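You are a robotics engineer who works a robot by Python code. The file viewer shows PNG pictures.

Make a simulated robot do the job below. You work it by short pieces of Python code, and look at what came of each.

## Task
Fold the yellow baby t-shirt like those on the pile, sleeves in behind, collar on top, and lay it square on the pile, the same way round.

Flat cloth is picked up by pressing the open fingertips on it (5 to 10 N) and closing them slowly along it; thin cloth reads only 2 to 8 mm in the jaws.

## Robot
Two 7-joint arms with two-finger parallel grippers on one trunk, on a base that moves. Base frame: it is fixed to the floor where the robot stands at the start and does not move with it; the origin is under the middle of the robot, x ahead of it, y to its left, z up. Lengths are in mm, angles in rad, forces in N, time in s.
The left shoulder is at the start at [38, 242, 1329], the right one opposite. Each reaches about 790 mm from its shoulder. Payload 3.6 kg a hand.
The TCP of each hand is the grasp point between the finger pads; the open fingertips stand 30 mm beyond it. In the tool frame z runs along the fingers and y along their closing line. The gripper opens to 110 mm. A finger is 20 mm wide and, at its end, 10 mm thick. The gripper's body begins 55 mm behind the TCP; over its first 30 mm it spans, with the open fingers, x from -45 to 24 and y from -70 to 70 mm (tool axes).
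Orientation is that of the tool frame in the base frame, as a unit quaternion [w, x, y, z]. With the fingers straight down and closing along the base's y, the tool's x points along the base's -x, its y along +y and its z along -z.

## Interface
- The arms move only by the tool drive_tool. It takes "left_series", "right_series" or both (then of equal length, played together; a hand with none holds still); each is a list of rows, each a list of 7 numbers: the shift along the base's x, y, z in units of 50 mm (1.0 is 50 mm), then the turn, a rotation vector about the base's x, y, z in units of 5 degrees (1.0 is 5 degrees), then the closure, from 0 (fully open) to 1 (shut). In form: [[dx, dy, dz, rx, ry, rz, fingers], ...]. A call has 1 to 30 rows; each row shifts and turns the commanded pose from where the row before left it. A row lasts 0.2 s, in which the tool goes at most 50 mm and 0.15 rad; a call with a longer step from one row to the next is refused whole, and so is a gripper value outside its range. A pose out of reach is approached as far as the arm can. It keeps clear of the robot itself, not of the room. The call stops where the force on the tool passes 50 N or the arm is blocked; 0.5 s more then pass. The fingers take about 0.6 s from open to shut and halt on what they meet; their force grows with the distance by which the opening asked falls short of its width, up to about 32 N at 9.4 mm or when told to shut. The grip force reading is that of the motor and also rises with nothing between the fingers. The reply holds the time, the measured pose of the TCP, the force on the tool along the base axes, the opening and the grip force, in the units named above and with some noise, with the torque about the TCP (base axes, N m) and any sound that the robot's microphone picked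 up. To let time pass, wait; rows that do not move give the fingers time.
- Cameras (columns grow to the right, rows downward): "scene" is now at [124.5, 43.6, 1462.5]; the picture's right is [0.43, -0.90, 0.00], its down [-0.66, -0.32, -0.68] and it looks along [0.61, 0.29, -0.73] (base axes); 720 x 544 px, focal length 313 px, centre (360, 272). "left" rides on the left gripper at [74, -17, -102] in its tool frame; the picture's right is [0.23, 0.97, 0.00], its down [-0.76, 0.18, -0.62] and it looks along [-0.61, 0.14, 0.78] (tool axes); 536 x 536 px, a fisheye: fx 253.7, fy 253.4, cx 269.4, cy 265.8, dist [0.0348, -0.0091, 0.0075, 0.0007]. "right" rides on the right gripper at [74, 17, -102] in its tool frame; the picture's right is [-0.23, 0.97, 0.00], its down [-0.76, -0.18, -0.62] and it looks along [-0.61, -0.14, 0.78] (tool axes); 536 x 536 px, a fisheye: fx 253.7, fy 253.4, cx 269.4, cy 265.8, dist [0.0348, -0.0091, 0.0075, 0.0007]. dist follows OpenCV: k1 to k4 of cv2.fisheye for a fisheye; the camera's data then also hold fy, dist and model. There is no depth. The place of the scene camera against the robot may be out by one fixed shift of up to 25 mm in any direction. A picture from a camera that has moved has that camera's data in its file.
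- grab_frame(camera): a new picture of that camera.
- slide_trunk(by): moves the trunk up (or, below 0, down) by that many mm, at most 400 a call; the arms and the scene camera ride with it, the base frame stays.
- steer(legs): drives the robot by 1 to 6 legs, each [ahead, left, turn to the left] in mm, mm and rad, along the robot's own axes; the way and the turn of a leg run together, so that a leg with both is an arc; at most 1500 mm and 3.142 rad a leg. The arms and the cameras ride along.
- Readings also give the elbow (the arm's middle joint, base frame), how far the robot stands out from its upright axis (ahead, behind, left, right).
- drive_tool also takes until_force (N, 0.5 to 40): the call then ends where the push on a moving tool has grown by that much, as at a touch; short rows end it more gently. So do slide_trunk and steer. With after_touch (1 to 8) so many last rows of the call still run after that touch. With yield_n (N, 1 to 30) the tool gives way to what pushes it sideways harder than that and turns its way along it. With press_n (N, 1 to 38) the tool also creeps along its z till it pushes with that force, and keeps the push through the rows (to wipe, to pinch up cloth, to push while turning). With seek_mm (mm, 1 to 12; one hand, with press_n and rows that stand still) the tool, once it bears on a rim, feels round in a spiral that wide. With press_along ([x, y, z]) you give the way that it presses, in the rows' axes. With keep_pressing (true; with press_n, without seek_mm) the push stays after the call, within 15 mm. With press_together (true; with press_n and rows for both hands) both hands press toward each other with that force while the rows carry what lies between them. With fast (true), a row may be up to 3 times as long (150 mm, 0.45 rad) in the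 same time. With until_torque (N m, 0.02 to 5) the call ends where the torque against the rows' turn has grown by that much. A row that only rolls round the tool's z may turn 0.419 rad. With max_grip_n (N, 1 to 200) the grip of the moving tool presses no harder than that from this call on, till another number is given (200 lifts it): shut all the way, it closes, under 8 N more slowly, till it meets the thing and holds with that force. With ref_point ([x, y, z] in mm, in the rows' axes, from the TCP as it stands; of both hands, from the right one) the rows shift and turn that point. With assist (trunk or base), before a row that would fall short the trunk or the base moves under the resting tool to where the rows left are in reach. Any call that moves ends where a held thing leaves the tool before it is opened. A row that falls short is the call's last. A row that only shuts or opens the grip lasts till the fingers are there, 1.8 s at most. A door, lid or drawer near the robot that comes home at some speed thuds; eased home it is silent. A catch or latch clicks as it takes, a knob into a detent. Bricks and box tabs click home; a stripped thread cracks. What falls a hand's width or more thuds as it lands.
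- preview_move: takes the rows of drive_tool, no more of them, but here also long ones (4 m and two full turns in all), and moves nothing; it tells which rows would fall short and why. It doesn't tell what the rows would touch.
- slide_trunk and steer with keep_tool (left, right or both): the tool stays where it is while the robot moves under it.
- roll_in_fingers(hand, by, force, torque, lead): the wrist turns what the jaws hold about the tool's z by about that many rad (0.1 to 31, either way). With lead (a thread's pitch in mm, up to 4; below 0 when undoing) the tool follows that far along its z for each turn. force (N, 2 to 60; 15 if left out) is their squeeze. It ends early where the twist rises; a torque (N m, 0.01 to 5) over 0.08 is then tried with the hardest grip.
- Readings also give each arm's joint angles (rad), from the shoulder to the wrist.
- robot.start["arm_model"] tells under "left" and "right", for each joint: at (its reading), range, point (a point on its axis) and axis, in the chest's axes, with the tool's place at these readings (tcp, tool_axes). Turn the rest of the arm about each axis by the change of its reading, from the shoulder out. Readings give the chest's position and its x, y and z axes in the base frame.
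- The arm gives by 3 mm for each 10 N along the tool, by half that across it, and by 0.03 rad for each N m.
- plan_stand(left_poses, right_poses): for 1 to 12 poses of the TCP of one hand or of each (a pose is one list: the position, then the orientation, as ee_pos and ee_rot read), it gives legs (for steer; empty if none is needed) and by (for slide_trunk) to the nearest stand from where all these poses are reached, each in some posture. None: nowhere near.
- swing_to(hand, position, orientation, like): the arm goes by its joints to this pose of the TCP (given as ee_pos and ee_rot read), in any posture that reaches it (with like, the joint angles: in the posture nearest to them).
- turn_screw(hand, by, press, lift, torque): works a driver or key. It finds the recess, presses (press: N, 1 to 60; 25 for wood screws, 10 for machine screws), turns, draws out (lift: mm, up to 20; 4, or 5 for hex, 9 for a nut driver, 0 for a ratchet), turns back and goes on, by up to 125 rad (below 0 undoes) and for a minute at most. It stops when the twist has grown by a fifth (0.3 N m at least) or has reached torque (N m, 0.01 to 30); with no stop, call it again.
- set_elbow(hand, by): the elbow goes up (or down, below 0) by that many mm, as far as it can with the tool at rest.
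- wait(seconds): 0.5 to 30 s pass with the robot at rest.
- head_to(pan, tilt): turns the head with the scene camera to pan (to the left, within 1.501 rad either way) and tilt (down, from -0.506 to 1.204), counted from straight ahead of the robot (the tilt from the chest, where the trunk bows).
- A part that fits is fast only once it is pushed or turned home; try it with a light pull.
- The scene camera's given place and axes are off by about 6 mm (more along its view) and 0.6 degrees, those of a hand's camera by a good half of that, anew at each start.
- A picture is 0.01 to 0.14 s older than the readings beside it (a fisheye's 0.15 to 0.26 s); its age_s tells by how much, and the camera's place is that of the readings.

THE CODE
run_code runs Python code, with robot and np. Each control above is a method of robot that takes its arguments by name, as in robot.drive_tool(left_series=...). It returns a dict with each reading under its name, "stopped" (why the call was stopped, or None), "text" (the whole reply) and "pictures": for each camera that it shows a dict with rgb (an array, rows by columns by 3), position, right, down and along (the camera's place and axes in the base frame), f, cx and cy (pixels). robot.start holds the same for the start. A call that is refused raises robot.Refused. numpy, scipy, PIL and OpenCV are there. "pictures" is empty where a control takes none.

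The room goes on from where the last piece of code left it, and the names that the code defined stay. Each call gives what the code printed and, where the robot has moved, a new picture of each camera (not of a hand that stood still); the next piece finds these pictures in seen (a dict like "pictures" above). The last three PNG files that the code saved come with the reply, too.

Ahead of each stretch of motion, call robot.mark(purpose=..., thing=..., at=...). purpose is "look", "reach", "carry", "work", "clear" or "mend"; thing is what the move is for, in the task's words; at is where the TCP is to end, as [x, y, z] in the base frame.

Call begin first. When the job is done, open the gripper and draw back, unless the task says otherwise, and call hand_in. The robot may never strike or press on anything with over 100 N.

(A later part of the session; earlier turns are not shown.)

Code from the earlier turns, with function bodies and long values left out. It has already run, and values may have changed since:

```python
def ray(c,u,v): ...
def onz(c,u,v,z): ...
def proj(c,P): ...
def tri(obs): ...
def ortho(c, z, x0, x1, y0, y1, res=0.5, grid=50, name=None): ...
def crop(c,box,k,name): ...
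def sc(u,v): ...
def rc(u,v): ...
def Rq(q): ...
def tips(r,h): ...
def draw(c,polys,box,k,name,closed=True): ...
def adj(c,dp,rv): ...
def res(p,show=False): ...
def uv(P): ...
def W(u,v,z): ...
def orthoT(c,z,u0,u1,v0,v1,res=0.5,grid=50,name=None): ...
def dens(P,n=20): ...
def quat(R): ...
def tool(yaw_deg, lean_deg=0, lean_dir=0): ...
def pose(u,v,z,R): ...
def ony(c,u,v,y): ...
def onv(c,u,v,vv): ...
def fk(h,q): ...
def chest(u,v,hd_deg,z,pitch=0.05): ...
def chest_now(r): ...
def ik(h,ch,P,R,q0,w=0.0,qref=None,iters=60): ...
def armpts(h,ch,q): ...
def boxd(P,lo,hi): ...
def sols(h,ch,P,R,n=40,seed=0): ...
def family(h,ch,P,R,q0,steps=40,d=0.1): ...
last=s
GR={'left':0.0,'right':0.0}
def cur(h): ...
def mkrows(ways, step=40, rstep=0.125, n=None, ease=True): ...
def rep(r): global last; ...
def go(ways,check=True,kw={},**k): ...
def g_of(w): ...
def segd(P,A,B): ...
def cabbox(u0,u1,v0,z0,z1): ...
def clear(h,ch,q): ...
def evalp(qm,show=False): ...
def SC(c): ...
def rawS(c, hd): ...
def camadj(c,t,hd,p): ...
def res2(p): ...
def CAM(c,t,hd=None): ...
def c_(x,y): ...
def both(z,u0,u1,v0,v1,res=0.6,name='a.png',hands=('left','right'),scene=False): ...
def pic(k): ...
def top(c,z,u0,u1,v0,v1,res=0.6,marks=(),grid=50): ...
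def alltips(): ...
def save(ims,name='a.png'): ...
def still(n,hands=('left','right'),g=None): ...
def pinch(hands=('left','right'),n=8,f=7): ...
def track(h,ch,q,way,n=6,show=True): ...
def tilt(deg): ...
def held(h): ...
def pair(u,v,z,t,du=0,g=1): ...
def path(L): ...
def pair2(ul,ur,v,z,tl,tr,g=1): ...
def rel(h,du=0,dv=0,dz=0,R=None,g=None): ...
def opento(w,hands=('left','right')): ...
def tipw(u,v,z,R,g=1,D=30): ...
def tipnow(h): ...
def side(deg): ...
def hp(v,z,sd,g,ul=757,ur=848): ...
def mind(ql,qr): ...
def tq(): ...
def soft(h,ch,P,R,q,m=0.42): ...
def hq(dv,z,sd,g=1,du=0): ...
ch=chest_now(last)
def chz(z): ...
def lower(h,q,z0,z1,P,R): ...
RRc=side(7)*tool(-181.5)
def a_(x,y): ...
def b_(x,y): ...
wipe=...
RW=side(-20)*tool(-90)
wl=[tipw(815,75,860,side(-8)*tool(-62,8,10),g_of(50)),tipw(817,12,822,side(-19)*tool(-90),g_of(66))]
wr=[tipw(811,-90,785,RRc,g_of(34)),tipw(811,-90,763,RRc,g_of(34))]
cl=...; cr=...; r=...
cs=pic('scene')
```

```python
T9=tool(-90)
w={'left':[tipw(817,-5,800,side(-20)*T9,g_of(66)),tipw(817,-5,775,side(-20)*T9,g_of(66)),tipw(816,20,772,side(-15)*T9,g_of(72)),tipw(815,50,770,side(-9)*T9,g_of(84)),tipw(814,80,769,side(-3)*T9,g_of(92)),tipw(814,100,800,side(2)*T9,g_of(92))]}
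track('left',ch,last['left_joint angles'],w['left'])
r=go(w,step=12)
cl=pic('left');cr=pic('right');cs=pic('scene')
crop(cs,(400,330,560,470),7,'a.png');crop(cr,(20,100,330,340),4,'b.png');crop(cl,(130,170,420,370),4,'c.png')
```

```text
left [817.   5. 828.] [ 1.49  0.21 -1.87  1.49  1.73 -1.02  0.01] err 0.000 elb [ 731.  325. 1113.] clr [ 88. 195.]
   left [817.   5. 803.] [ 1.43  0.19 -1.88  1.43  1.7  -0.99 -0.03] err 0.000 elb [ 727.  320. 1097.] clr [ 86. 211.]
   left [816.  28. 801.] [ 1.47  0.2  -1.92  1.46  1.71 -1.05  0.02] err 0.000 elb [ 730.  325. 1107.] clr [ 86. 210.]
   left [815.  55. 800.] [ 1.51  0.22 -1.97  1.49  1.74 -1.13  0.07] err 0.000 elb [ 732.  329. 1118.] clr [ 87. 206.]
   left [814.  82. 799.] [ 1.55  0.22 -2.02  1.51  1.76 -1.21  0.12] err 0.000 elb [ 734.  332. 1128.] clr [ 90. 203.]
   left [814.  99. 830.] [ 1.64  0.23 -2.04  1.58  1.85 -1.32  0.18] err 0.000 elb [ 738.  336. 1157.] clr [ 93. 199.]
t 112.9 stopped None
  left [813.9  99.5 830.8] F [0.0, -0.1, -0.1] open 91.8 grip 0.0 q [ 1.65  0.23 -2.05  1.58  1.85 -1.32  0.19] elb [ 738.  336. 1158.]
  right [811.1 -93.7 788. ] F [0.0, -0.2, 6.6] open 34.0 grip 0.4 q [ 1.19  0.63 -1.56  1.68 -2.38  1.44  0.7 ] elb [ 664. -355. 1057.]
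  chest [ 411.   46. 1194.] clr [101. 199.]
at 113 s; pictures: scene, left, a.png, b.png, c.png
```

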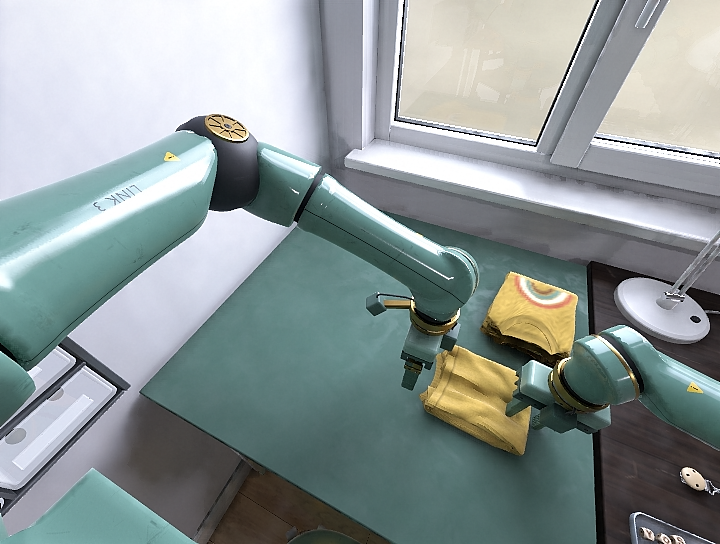

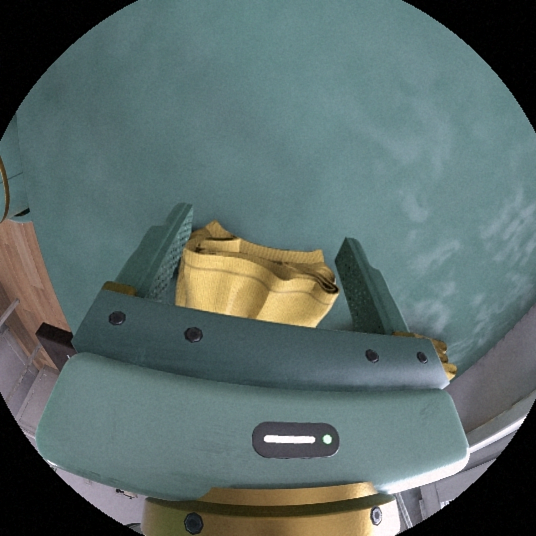

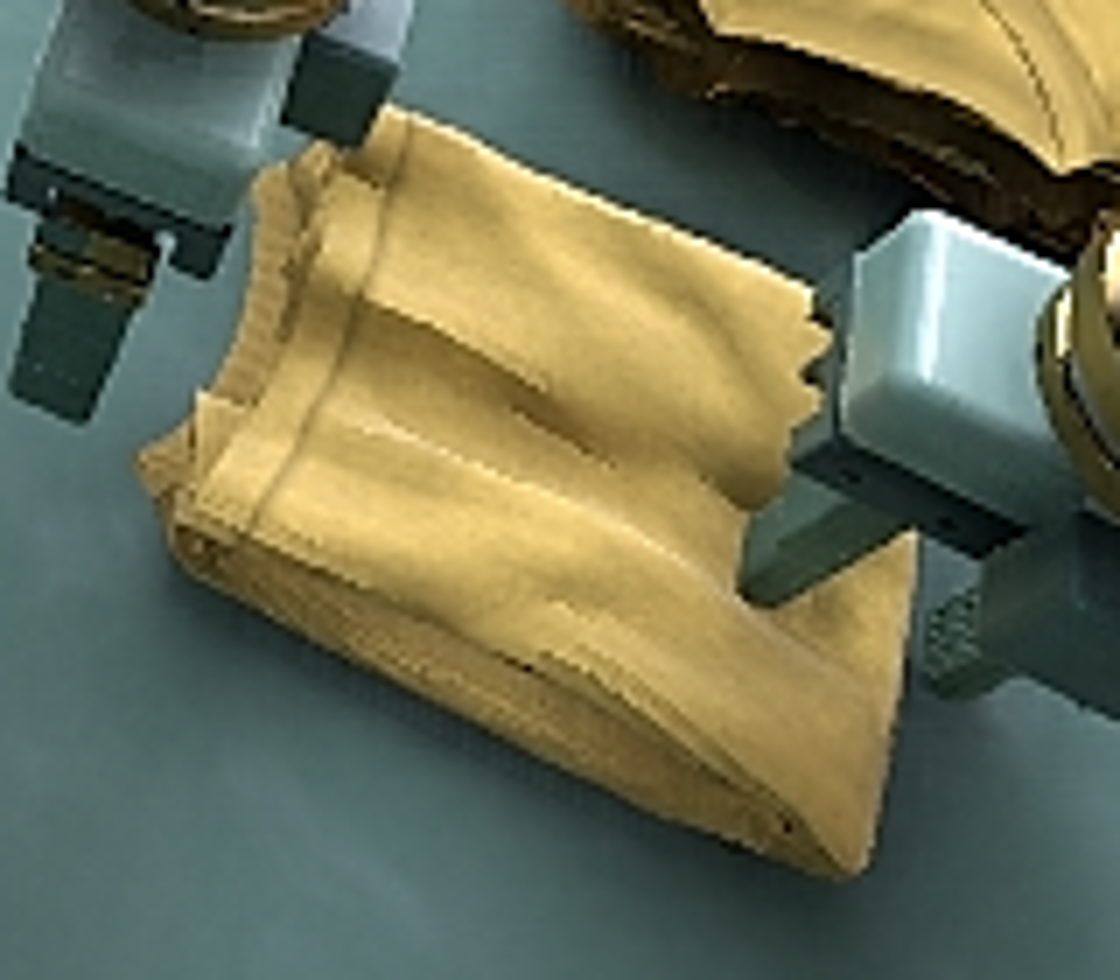

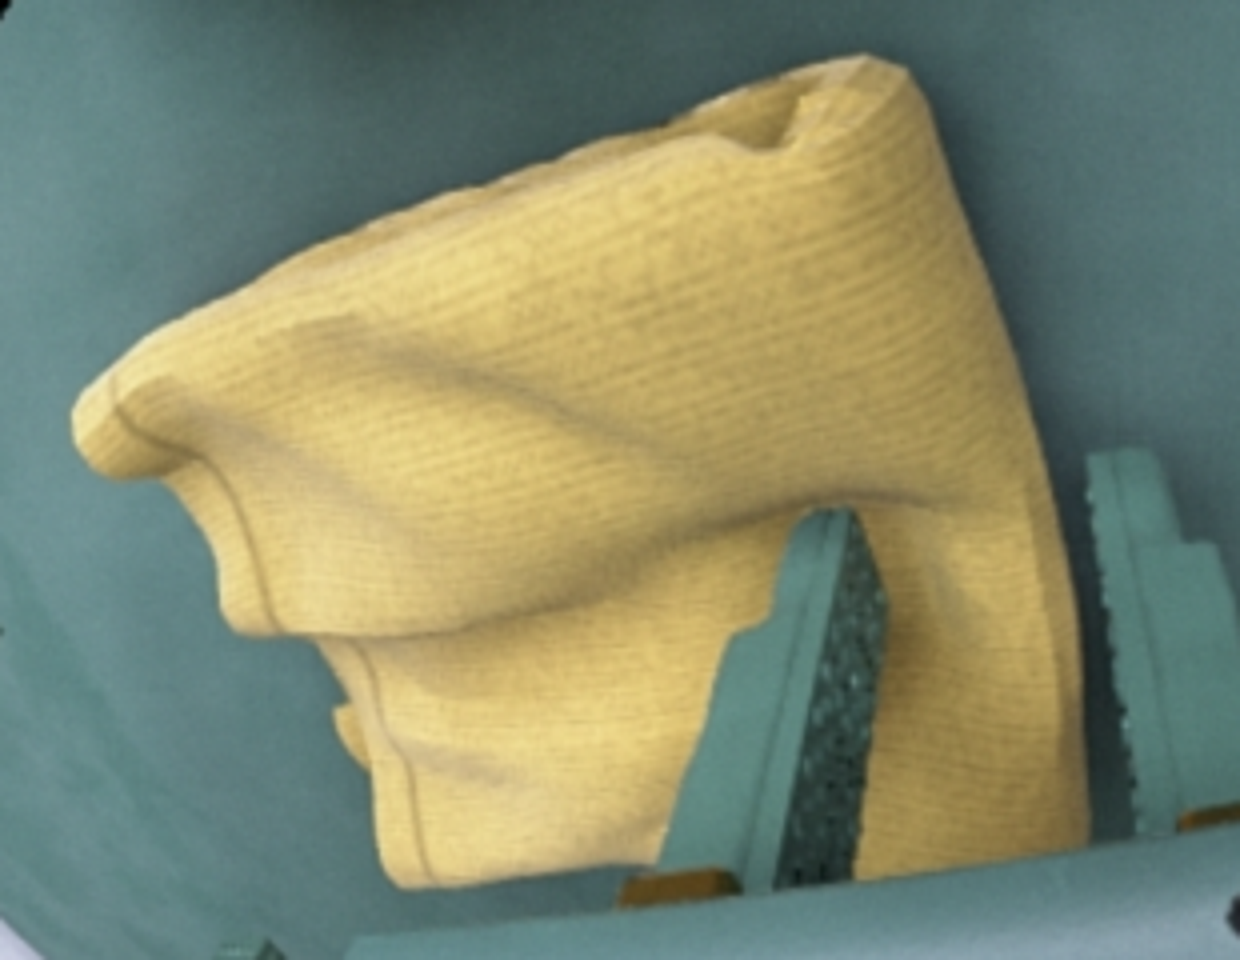

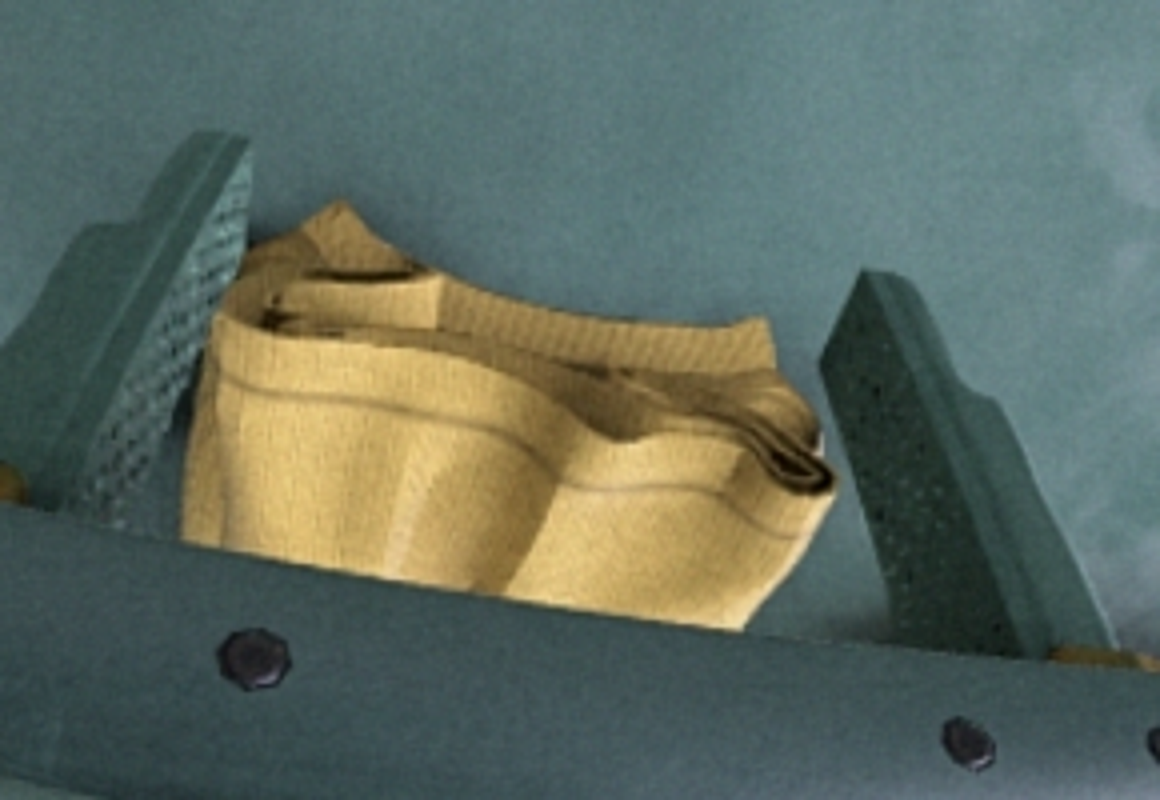

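```python
robot.mark(purpose='clear',thing='yellow baby t-shirt, hem',at=list(W(810,200,930)))
r=go({'left':[(W(810,200,930),side(15)*T9,g_of(92))]},step=32)
tr=tipnow('right');Y=tool(-181.5)
robot.mark(purpose='work',thing='folded yellow baby t-shirt, grip the closed end',at=list(cur('right')[0]))
rows=mkrows({'right':[tipw(*tr,side(10)*Y,g_of(24)),tipw(*tr,side(15)*Y,g_of(14))]},n=7,ease=False)
rows['right_series']+= [[0,0,0,0,0,0,1.0]]*2
r=rep(robot.drive_tool(**rows,press_n=8,press_along=[0,0,-1]));GR['right']=1.0;tq()
cr=pic('right');cs=pic('scene')
crop(cs,(400,330,560,470),7,'a.png');crop(cr,(40,100,350,340),4,'b.png')
```

```text
t 115.4 stopped None
  left [811.3 200.4 929.3] F [-0.1, -0.4, -0.2] open 91.8 grip 0.1 q [ 1.96  0.41 -2.14  1.83  2.09 -1.57  0.24] elb [ 720.  390. 1250.]
  right [811.1 -93.7 788. ] F [0.1, -0.2, 6.5] open 34.0 grip 0.0 q [ 1.19  0.63 -1.56  1.68 -2.38  1.44  0.7 ] elb [ 664. -355. 1057.]
  chest [ 411.   46. 1194.] clr [120. 145.]
t 122.2 stopped None
  left [811.2 200.2 929.1] F [-0.1, -0.4, -0.2] open 91.8 grip 0.2 q [ 1.96  0.41 -2.14  1.83  2.09 -1.57  0.24] elb [ 720.  390. 1250.]
  right [811.  -97.6 786.8] F [-0.1, -0.3, 8.0] open 7.8 grip 9.0 q [ 1.13  0.69 -1.49  1.69 -2.29  1.33  0.64] elb [ 648. -372. 1050.]
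  chest [ 411.   46. 1194.] clr [120. 145.]
left tip [811.1 207.9 900.1] torque uv [ 0.07 -0.01  0.  ] F [-0.2 -0.4 -0.2]
right tip [810.9 -90.  757.8] torque uv [ 0.03 -0.04 -0.03] F [-0.2 -0.3  8. ]
at 122 s; pictures: scene, right, left, a.png, b.png
```

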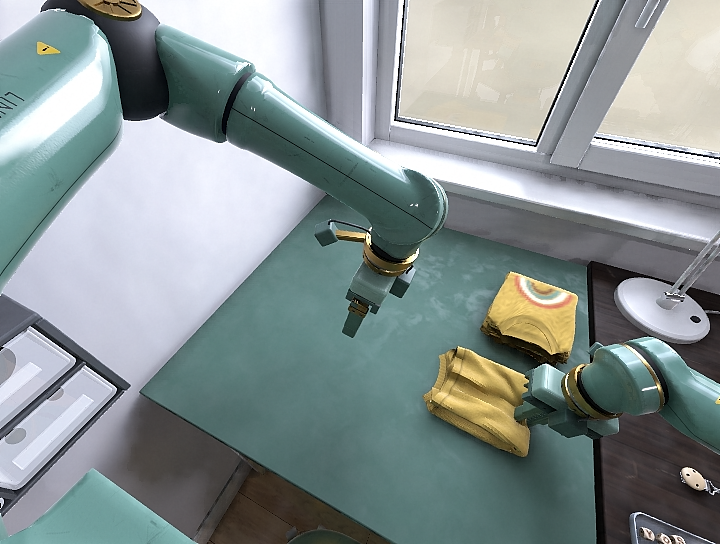

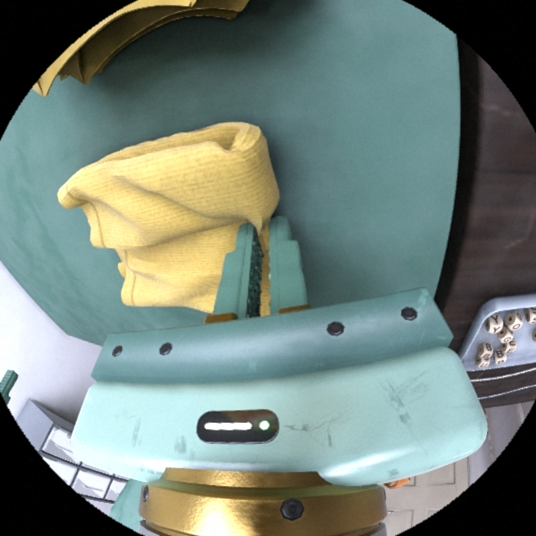

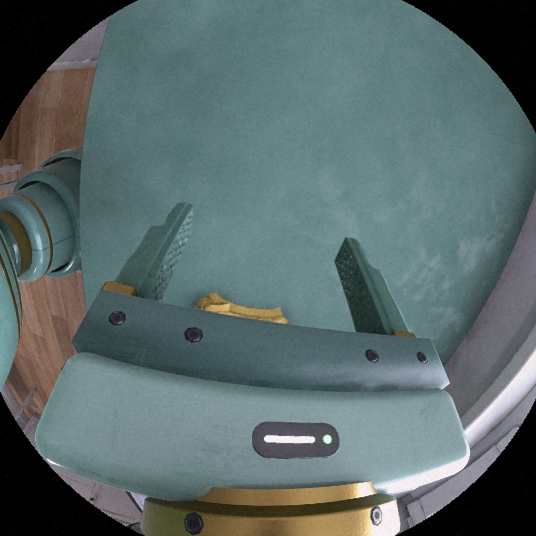

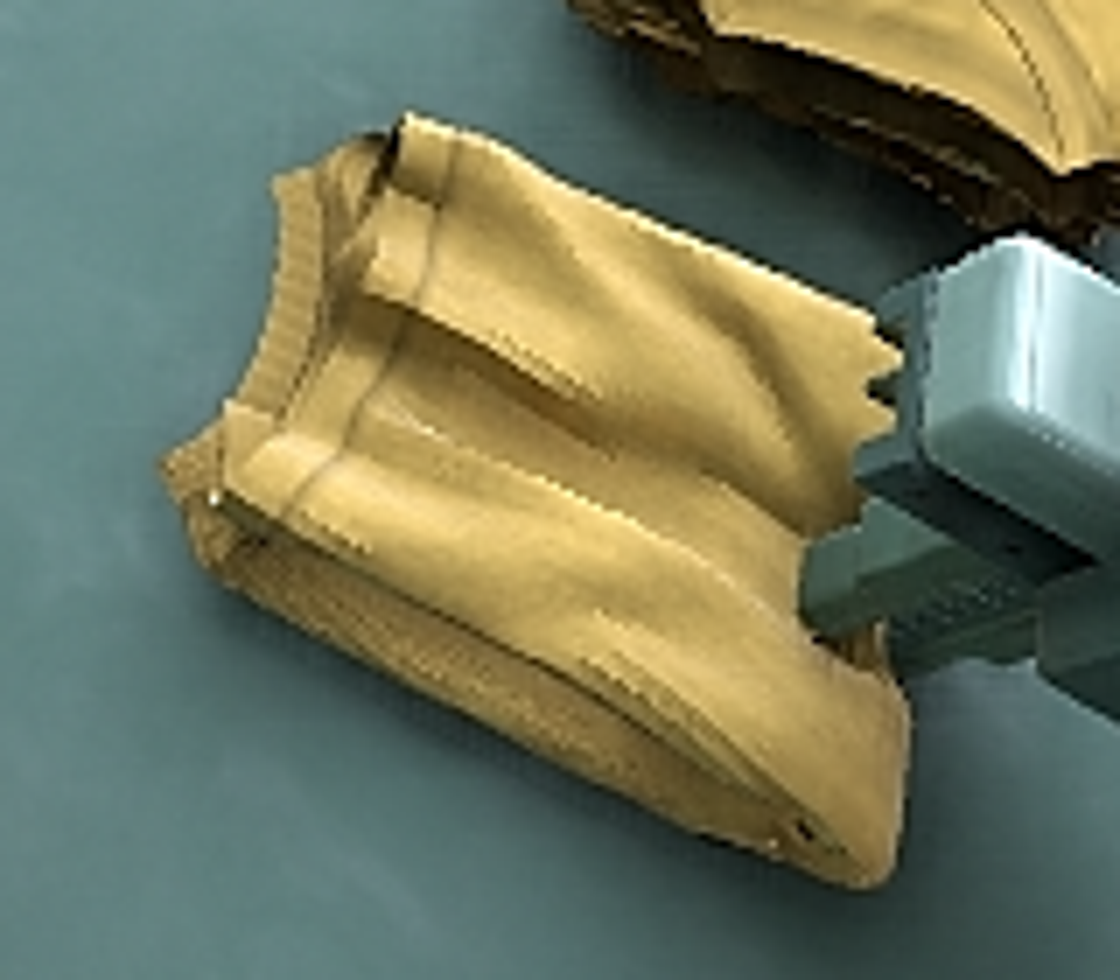

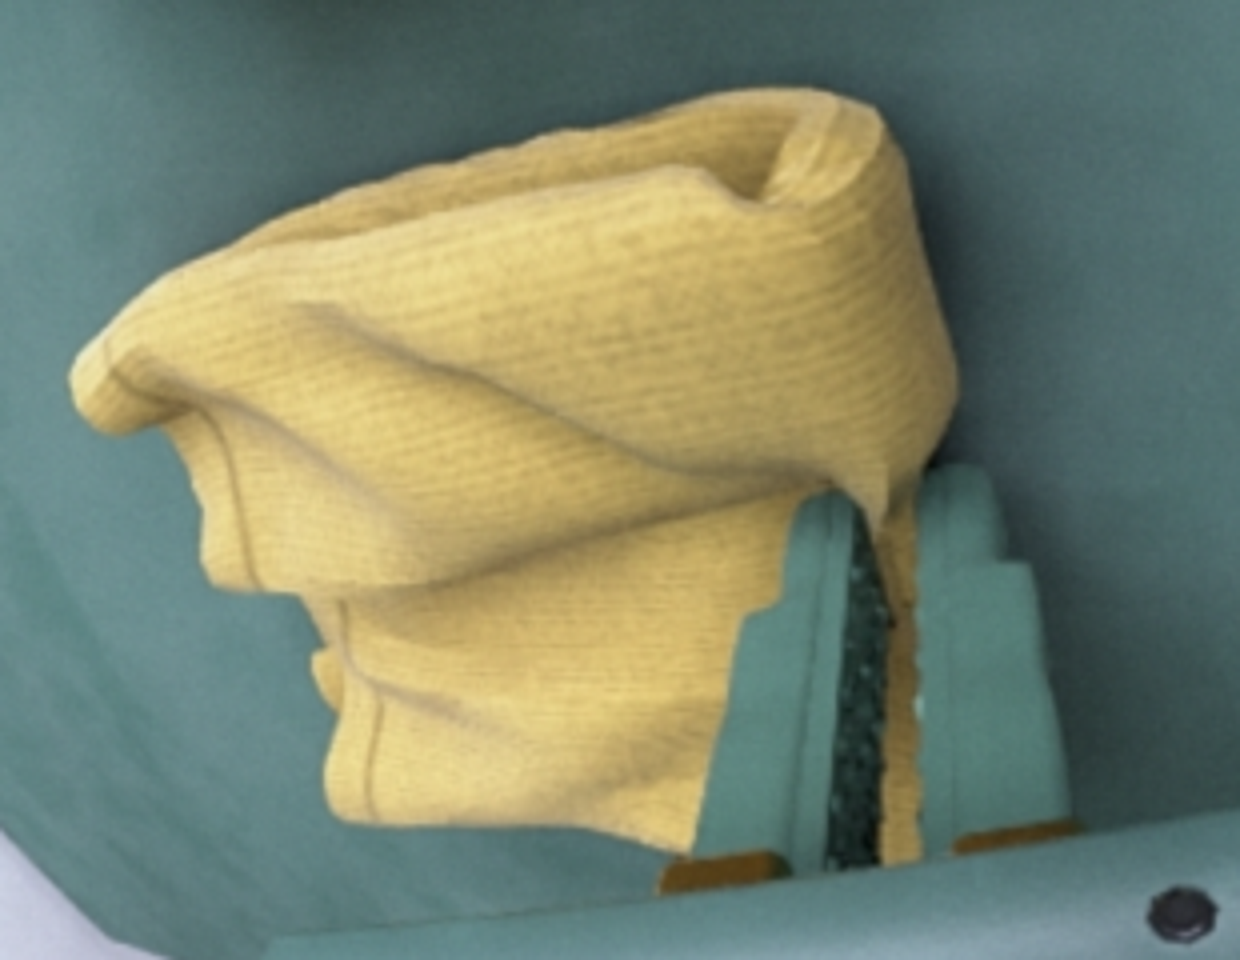

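```python
w={'right':[tipw(811,-80,800,side(14)*Y),tipw(811,-58,865,side(7)*Y),tipw(813,-50,932,Y)]}
robot.mark(purpose='carry',thing='folded yellow baby t-shirt, onto the pile',at=list(W(1056,-89,855)))
r=go(w,step=16)
cr=pic('right');cs=pic('scene');cl=pic('left')
crop(cs,(420,290,600,470),6,'a.png');crop(cr,(110,80,420,330),4,'b.png')
```

```text
t 125.6 stopped None
  left [811.4 200.1 928.9] F [0.0, -0.3, -0.1] open 91.8 grip 0.0 q [ 1.96  0.41 -2.14  1.83  2.09 -1.57  0.24] elb [ 720.  390. 1250.]
  right [813.2 -49.7 959.3] F [-0.1, 0.3, -0.5] open 6.1 grip 3.3 q [ 1.59  0.51 -1.55  1.84 -2.29  1.89  0.75] elb [ 714. -323. 1157.]
  chest [ 411.   46. 1194.] clr [120. 145.]
at 126 s; pictures: scene, right, a.png, b.png
```

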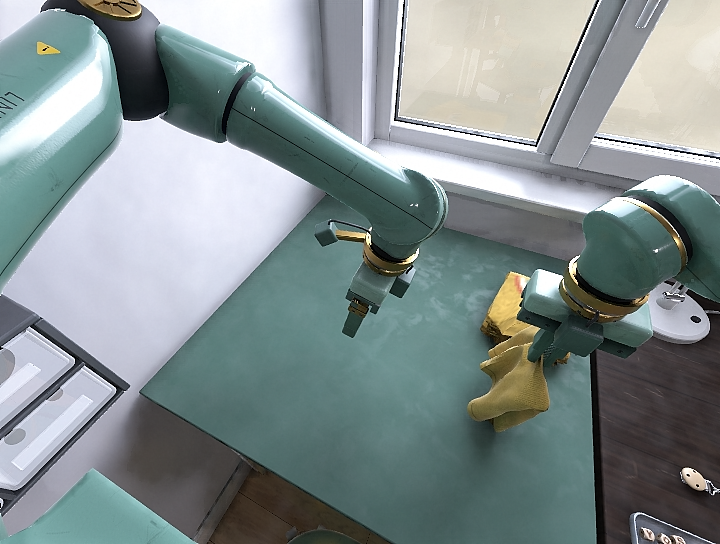

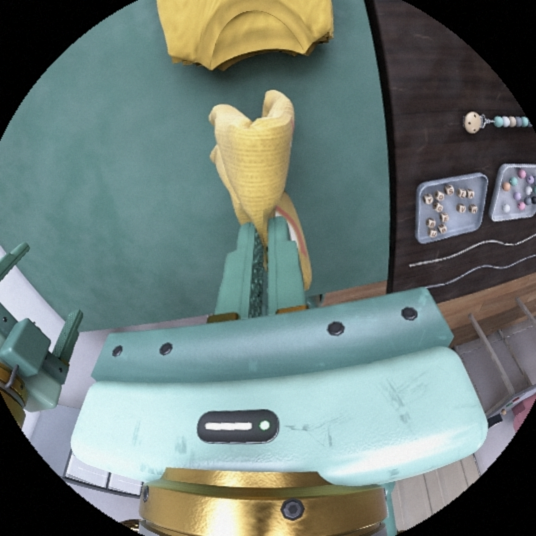

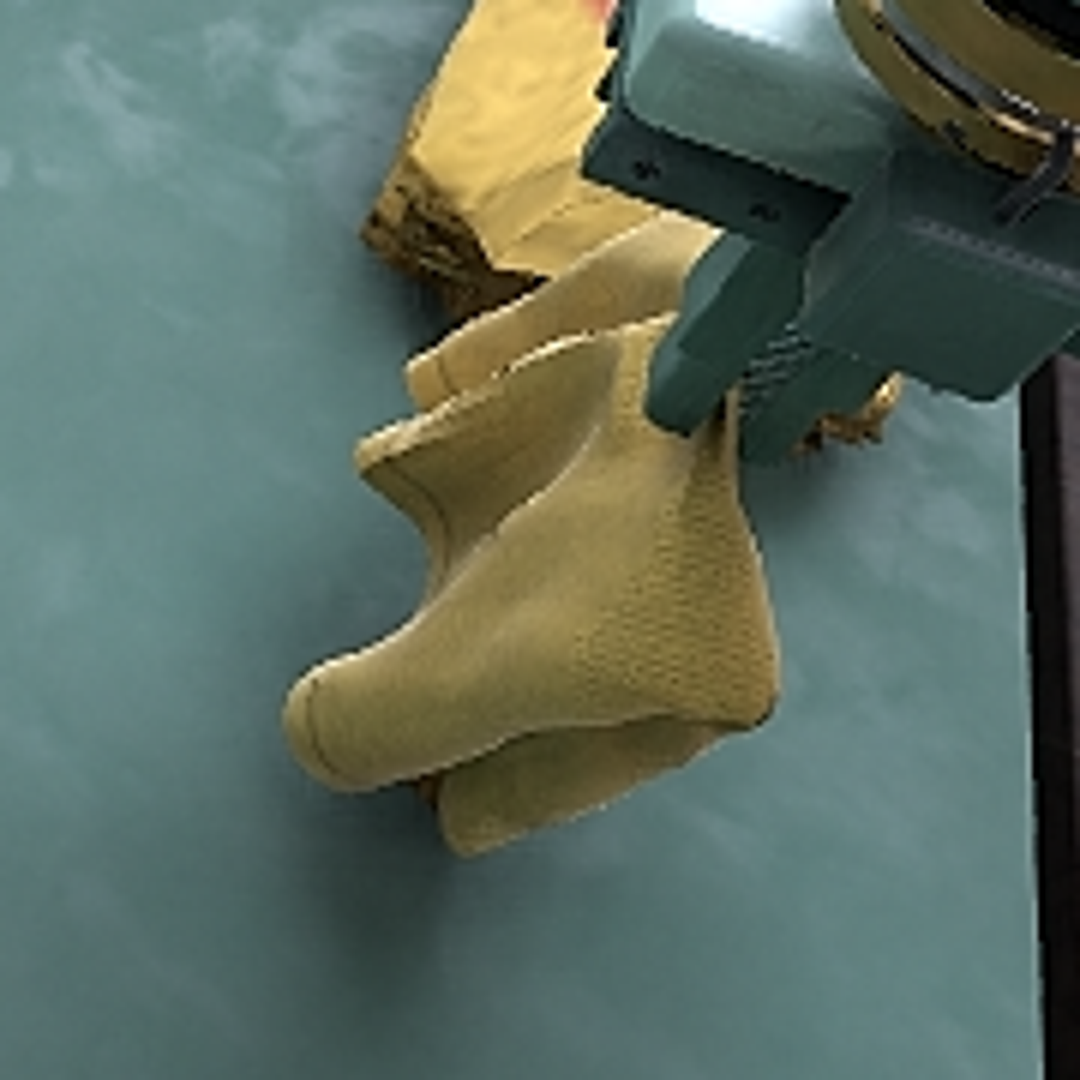

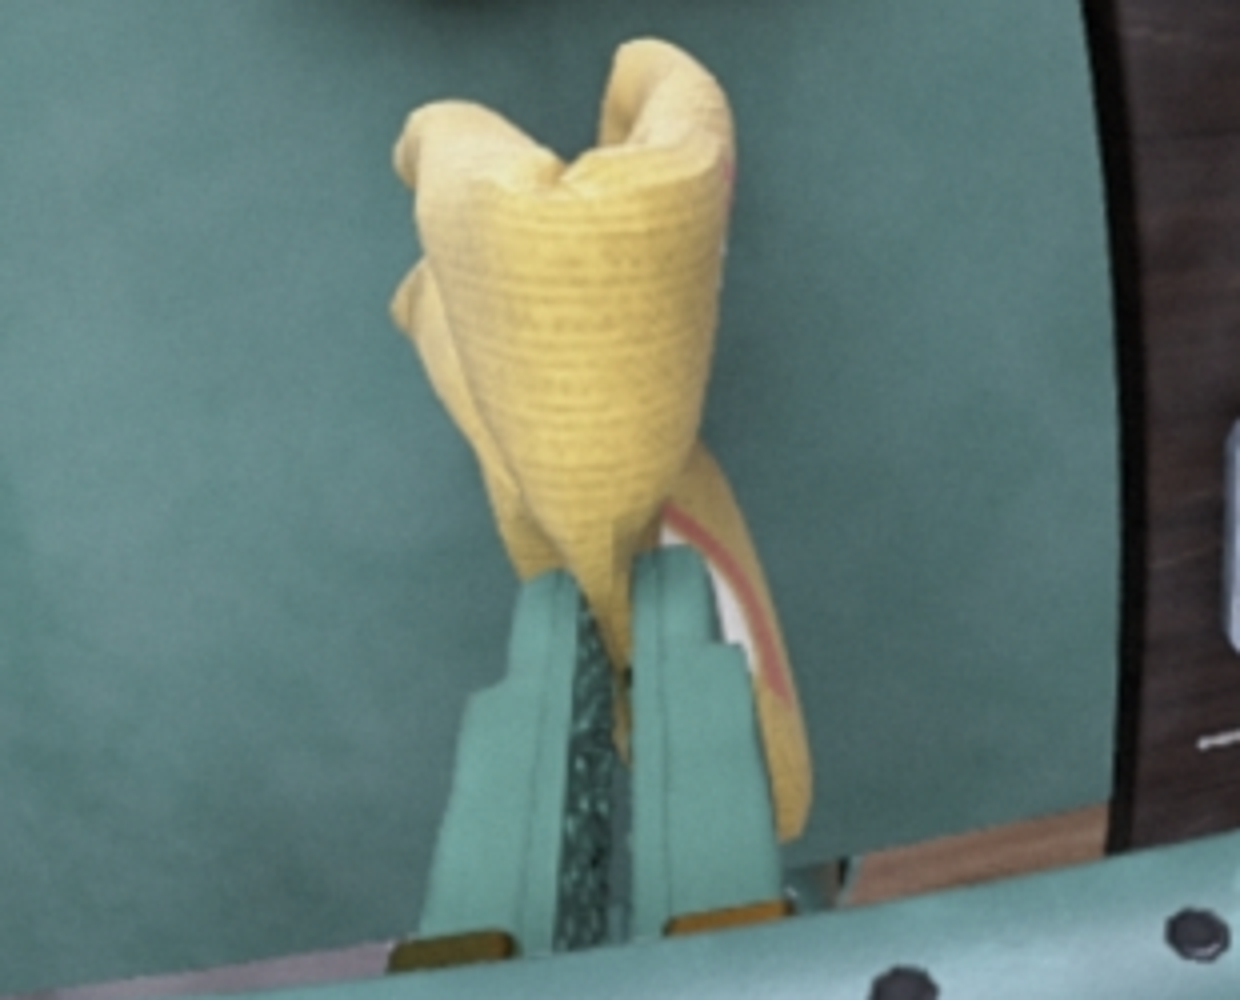

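```python
def a_(x,y): return (cs,420+x/6-.5,290+y/6-.5)
def b_(x,y): return (cr,110+x/4-.5,80+y/4-.5)
for n,o in dict(hemfar=[a_(403,378),b_(395,155)],hemmid=[a_(355,460),b_(391,315)],foldnear=[a_(770,715),b_(795,838)]).items():
    P,e=tri(o);print(n,uv(P).round(),e)
for px in[(285,715),(340,790),(465,855)]:
    print(px,[uv(onz(*a_(*px),z)).round() for z in(775,790,805)])
crop(cl,(100,230,436,400),3,'a.png');print(uv(cs['position']),uv(cr['position']))
```

```text
hemfar [880. -10. 806.] [array([-1.3, -1.5]), array([3.2, 0.6])]
hemmid [842.   1. 815.] [array([-1.9, -2.2]), array([4.6, 0.7])]
foldnear [751. -67. 925.] [array([-3.5, -1.8]), array([5.1, 0.7])]
(285, 715) [array([778.,  -5., 775.]), array([771.,  -3., 790.]), array([765.,  -0., 805.])]
(340, 790) [array([765., -23., 775.]), array([758., -20., 790.]), array([752., -17., 805.])]
(465, 855) [array([762., -56., 775.]), array([755., -52., 790.]), array([749., -49., 805.])]
[ 530.19   79.76 1317.61] [ 886.73  -69.76 1061.68]
at 126 s; pictures: a.png
```

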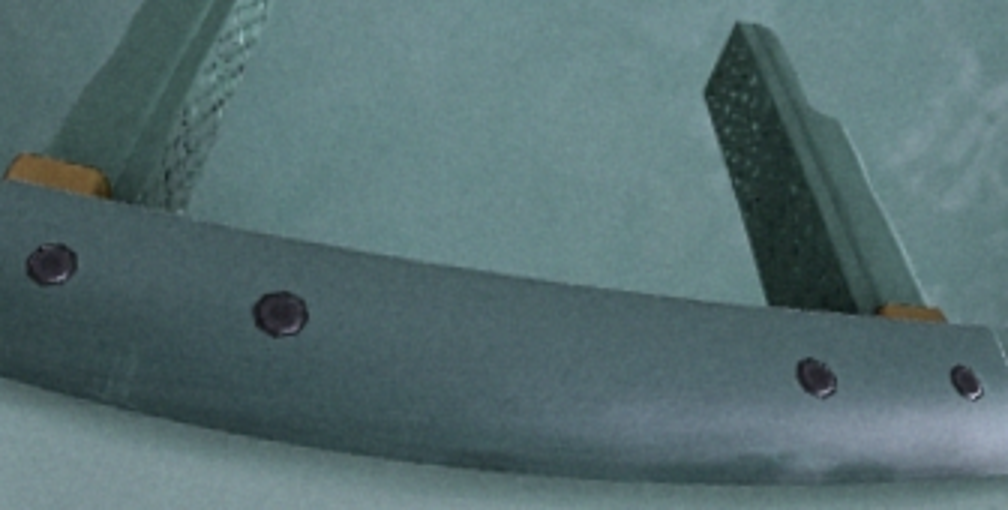

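```python
YP=tool(-276)
def vax(u): return -72-0.11*(u-921)
w={'right':[tipw(815,-56,930,tilt(3)*tool(-228)),tipw(832,vax(832),922,tilt(10)*YP),tipw(870,vax(870),912,tilt(14)*YP),tipw(915,vax(915),908,tilt(10)*YP),tipw(955,vax(955),900,tilt(4)*YP)]}
ch=chest_now(last);q=track('right',ch,last['right_joint angles'],w['right'])
track('right',ch,q,[tipw(1000,vax(1000),878,tilt(-4)*YP),tipw(1040,vax(1040),852,tilt(-13)*YP),tipw(1070,vax(1070),830,tilt(-21)*YP)])
r=go(w,step=16,rstep=0.11)
cr=pic('right');cs=pic('scene')
crop(cs,(440,250,620,430),6,'a.png');save([top(c,810,860,1130,-190,30,0.45,alltips(),25) for c in(cs,cr)],'b.png')
```

```text
right [817. -56. 960.] [ 1.5   0.51 -1.43  1.79 -2.38  2.04  1.42] err 0.000 elb [ 712. -321. 1135.] clr 
   right [837. -62. 952.] [ 1.42  0.45 -1.33  1.59 -2.45  2.2   2.02] err 0.000 elb [ 714. -305. 1114.] clr 
   right [877. -66. 941.] [ 1.46  0.36 -1.37  1.3  -2.4   2.19  1.84] err 0.000 elb [ 725. -278. 1122.] clr 
   right [920. -71. 938.] [ 1.48  0.29 -1.38  1.11 -2.42  2.11  1.76] err 0.000 elb [ 732. -257. 1128.] clr 
   right [957. -76. 930.] [ 1.48  0.24 -1.35  0.98 -2.46  1.99  1.73] err 0.000 elb [ 734. -243. 1126.] clr 
   right [998. -81. 908.] [ 1.44  0.18 -1.31  0.82 -2.51  1.79  1.73] err 0.000 elb [ 734. -224. 1115.] clr 
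   right [1033.  -85.  881.] [ 1.39  0.13 -1.25  0.7  -2.56  1.55  1.78] err 0.000 elb [ 731. -208. 1100.] clr 
   right [1059.  -88.  858.] [ 1.34  0.08 -1.21  0.59 -2.59  1.31  1.83] err 0.000 elb [ 727. -194. 1087.] clr 
t 133.3 stopped None
  left [811.5 200.1 928.8] F [0.1, -0.5, 0.1] open 91.8 grip 0.0 q [ 1.96  0.41 -2.14  1.83  2.09 -1.57  0.24] elb [ 720.  390. 1250.]
  right [957.1 -75.1 929.7] F [-0.4, 0.2, -0.4] open 3.7 grip 31.8 q [ 1.49  0.25 -1.38  0.98 -2.42  1.97  1.75] elb [ 735. -243. 1129.]
  chest [ 411.   46. 1194.] clr [120. 145.]
at 133 s; pictures: scene, right, a.png, b.png
```

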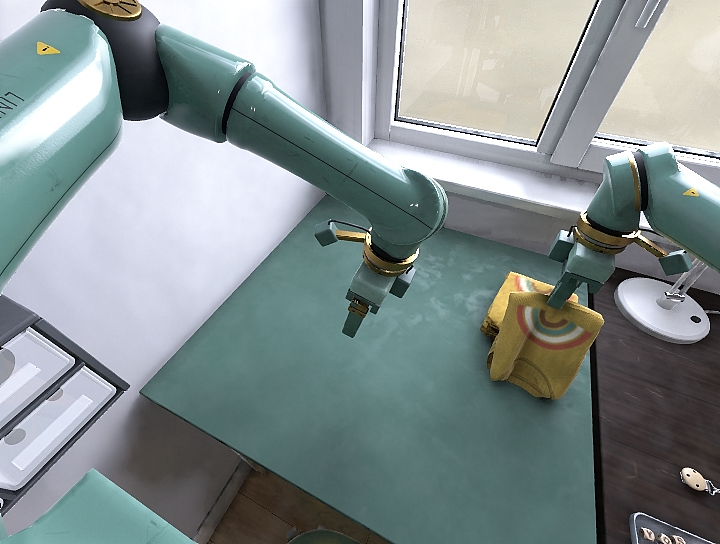

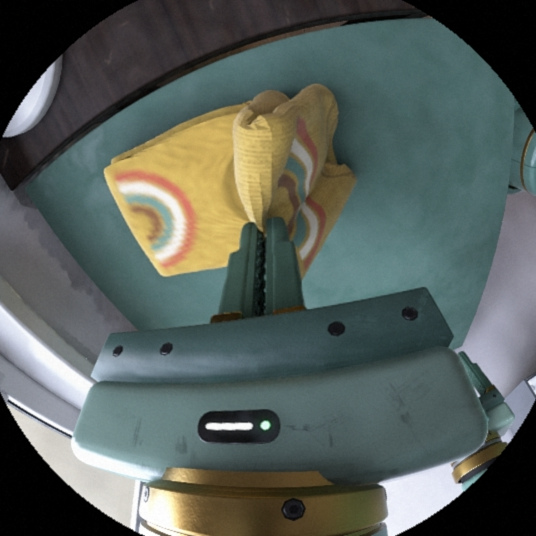

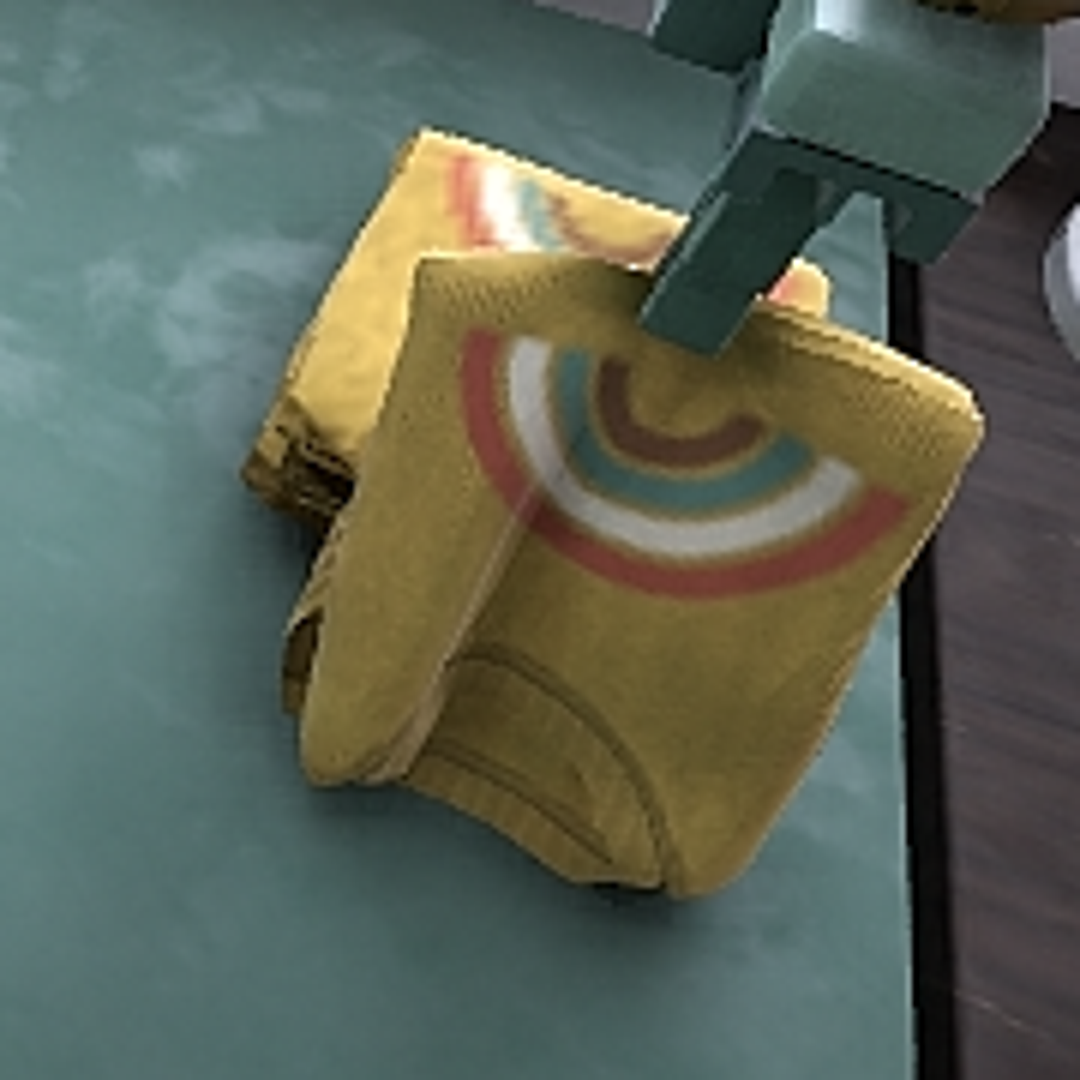

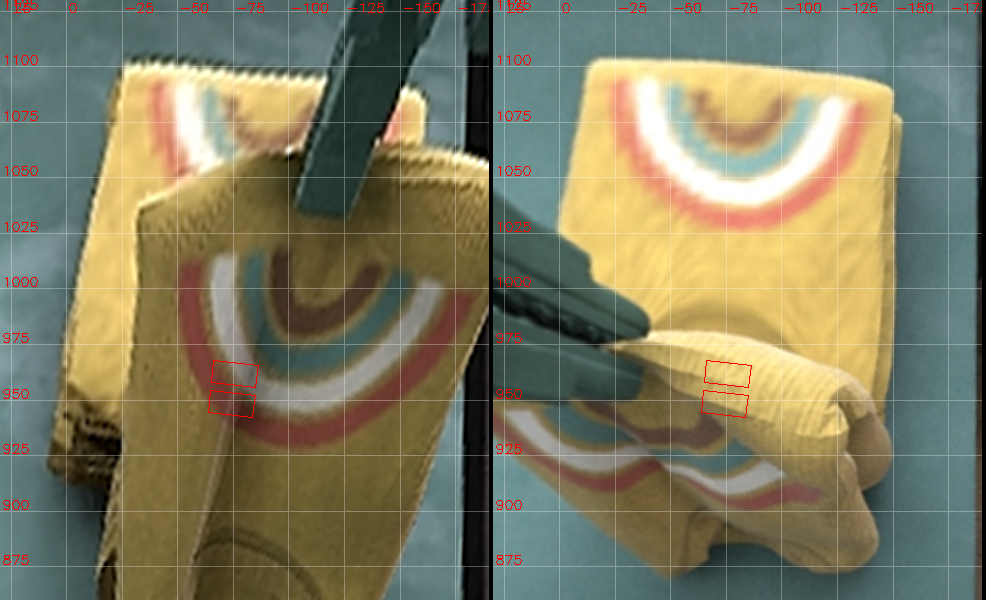

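```python
draw(cs,list(tips(last,'right')),(520,260,600,330),12,'a.png');draw(cr,list(tips(last,'right')),(210,180,320,280),8,'b.png')
print(tri([(cr,104,169),(cs,440+828/6-.5,250+272/6-.5)]),tri([(cr,163,277),(cs,440+422/6-.5,250+128/6-.5)]))
```

```text
(array([1081.69,   88.04,  826.21]), [array([ 1.5, -4. ]), array([-0.9, -1.7])]) (array([1068.77,  217.9 ,  822.5 ]), [array([ 1.1, -1.9]), array([-0. , -1.1])])
at 133 s; pictures: a.png, b.png
```

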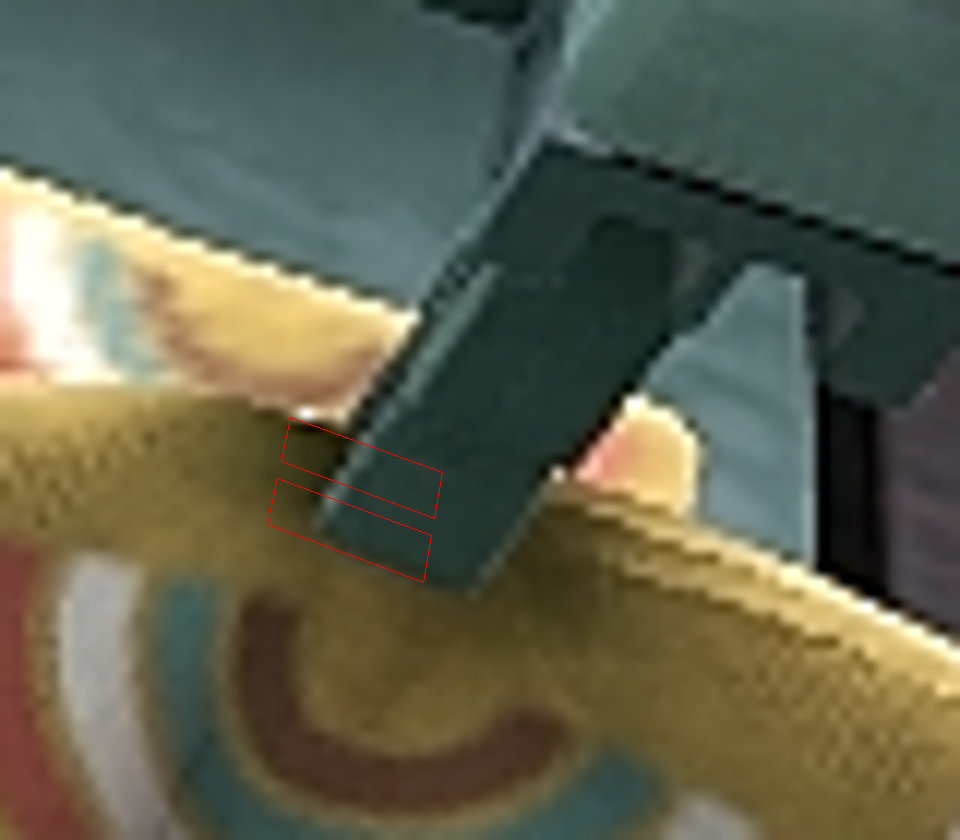

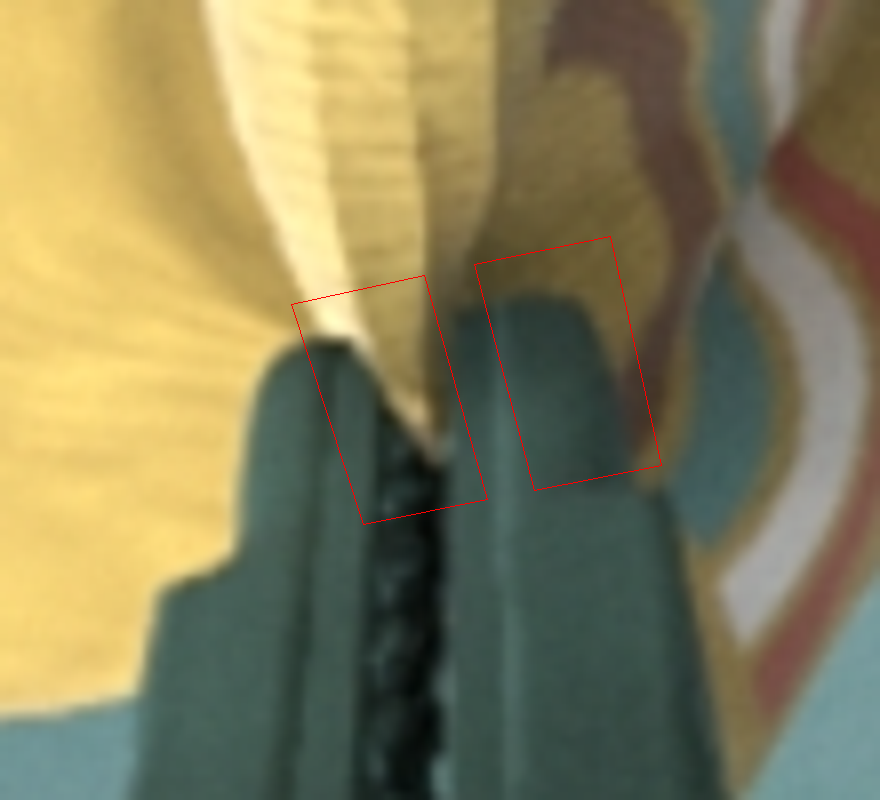

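```python
def vax(u): return -82+0.11*(1096-u)
w={'right':[tipw(1000,vax(1000),882,tilt(-4)*YP),tipw(1040,vax(1040),860,tilt(-14)*YP),tipw(1068,vax(1068),842,tilt(-22)*YP)]}
r=go(w,step=13,rstep=0.08)
cr=pic('right');cs=pic('scene')
crop(cs,(460,240,620,400),7,'a.png');save([top(c,820,860,1130,-190,30,0.45,alltips(),25) for c in(cs,cr)],'b.png')
```

```text
t 138.8 stopped None
  left [811.5 200.1 928.9] F [-0.1, -0.3, 0.1] open 91.8 grip 0.0 q [ 1.96  0.41 -2.14  1.83  2.09 -1.57  0.24] elb [ 720.  390. 1250.]
  right [1056.   -79.1  870.2] F [-0.3, 0.2, -0.1] open 3.4 grip 32.0 q [ 1.38  0.13 -1.35  0.7  -2.5   1.31  1.93] elb [ 729. -207. 1096.]
  chest [ 411.   46. 1194.] clr [120. 145.]
at 139 s; pictures: scene, right, a.png, b.png
```

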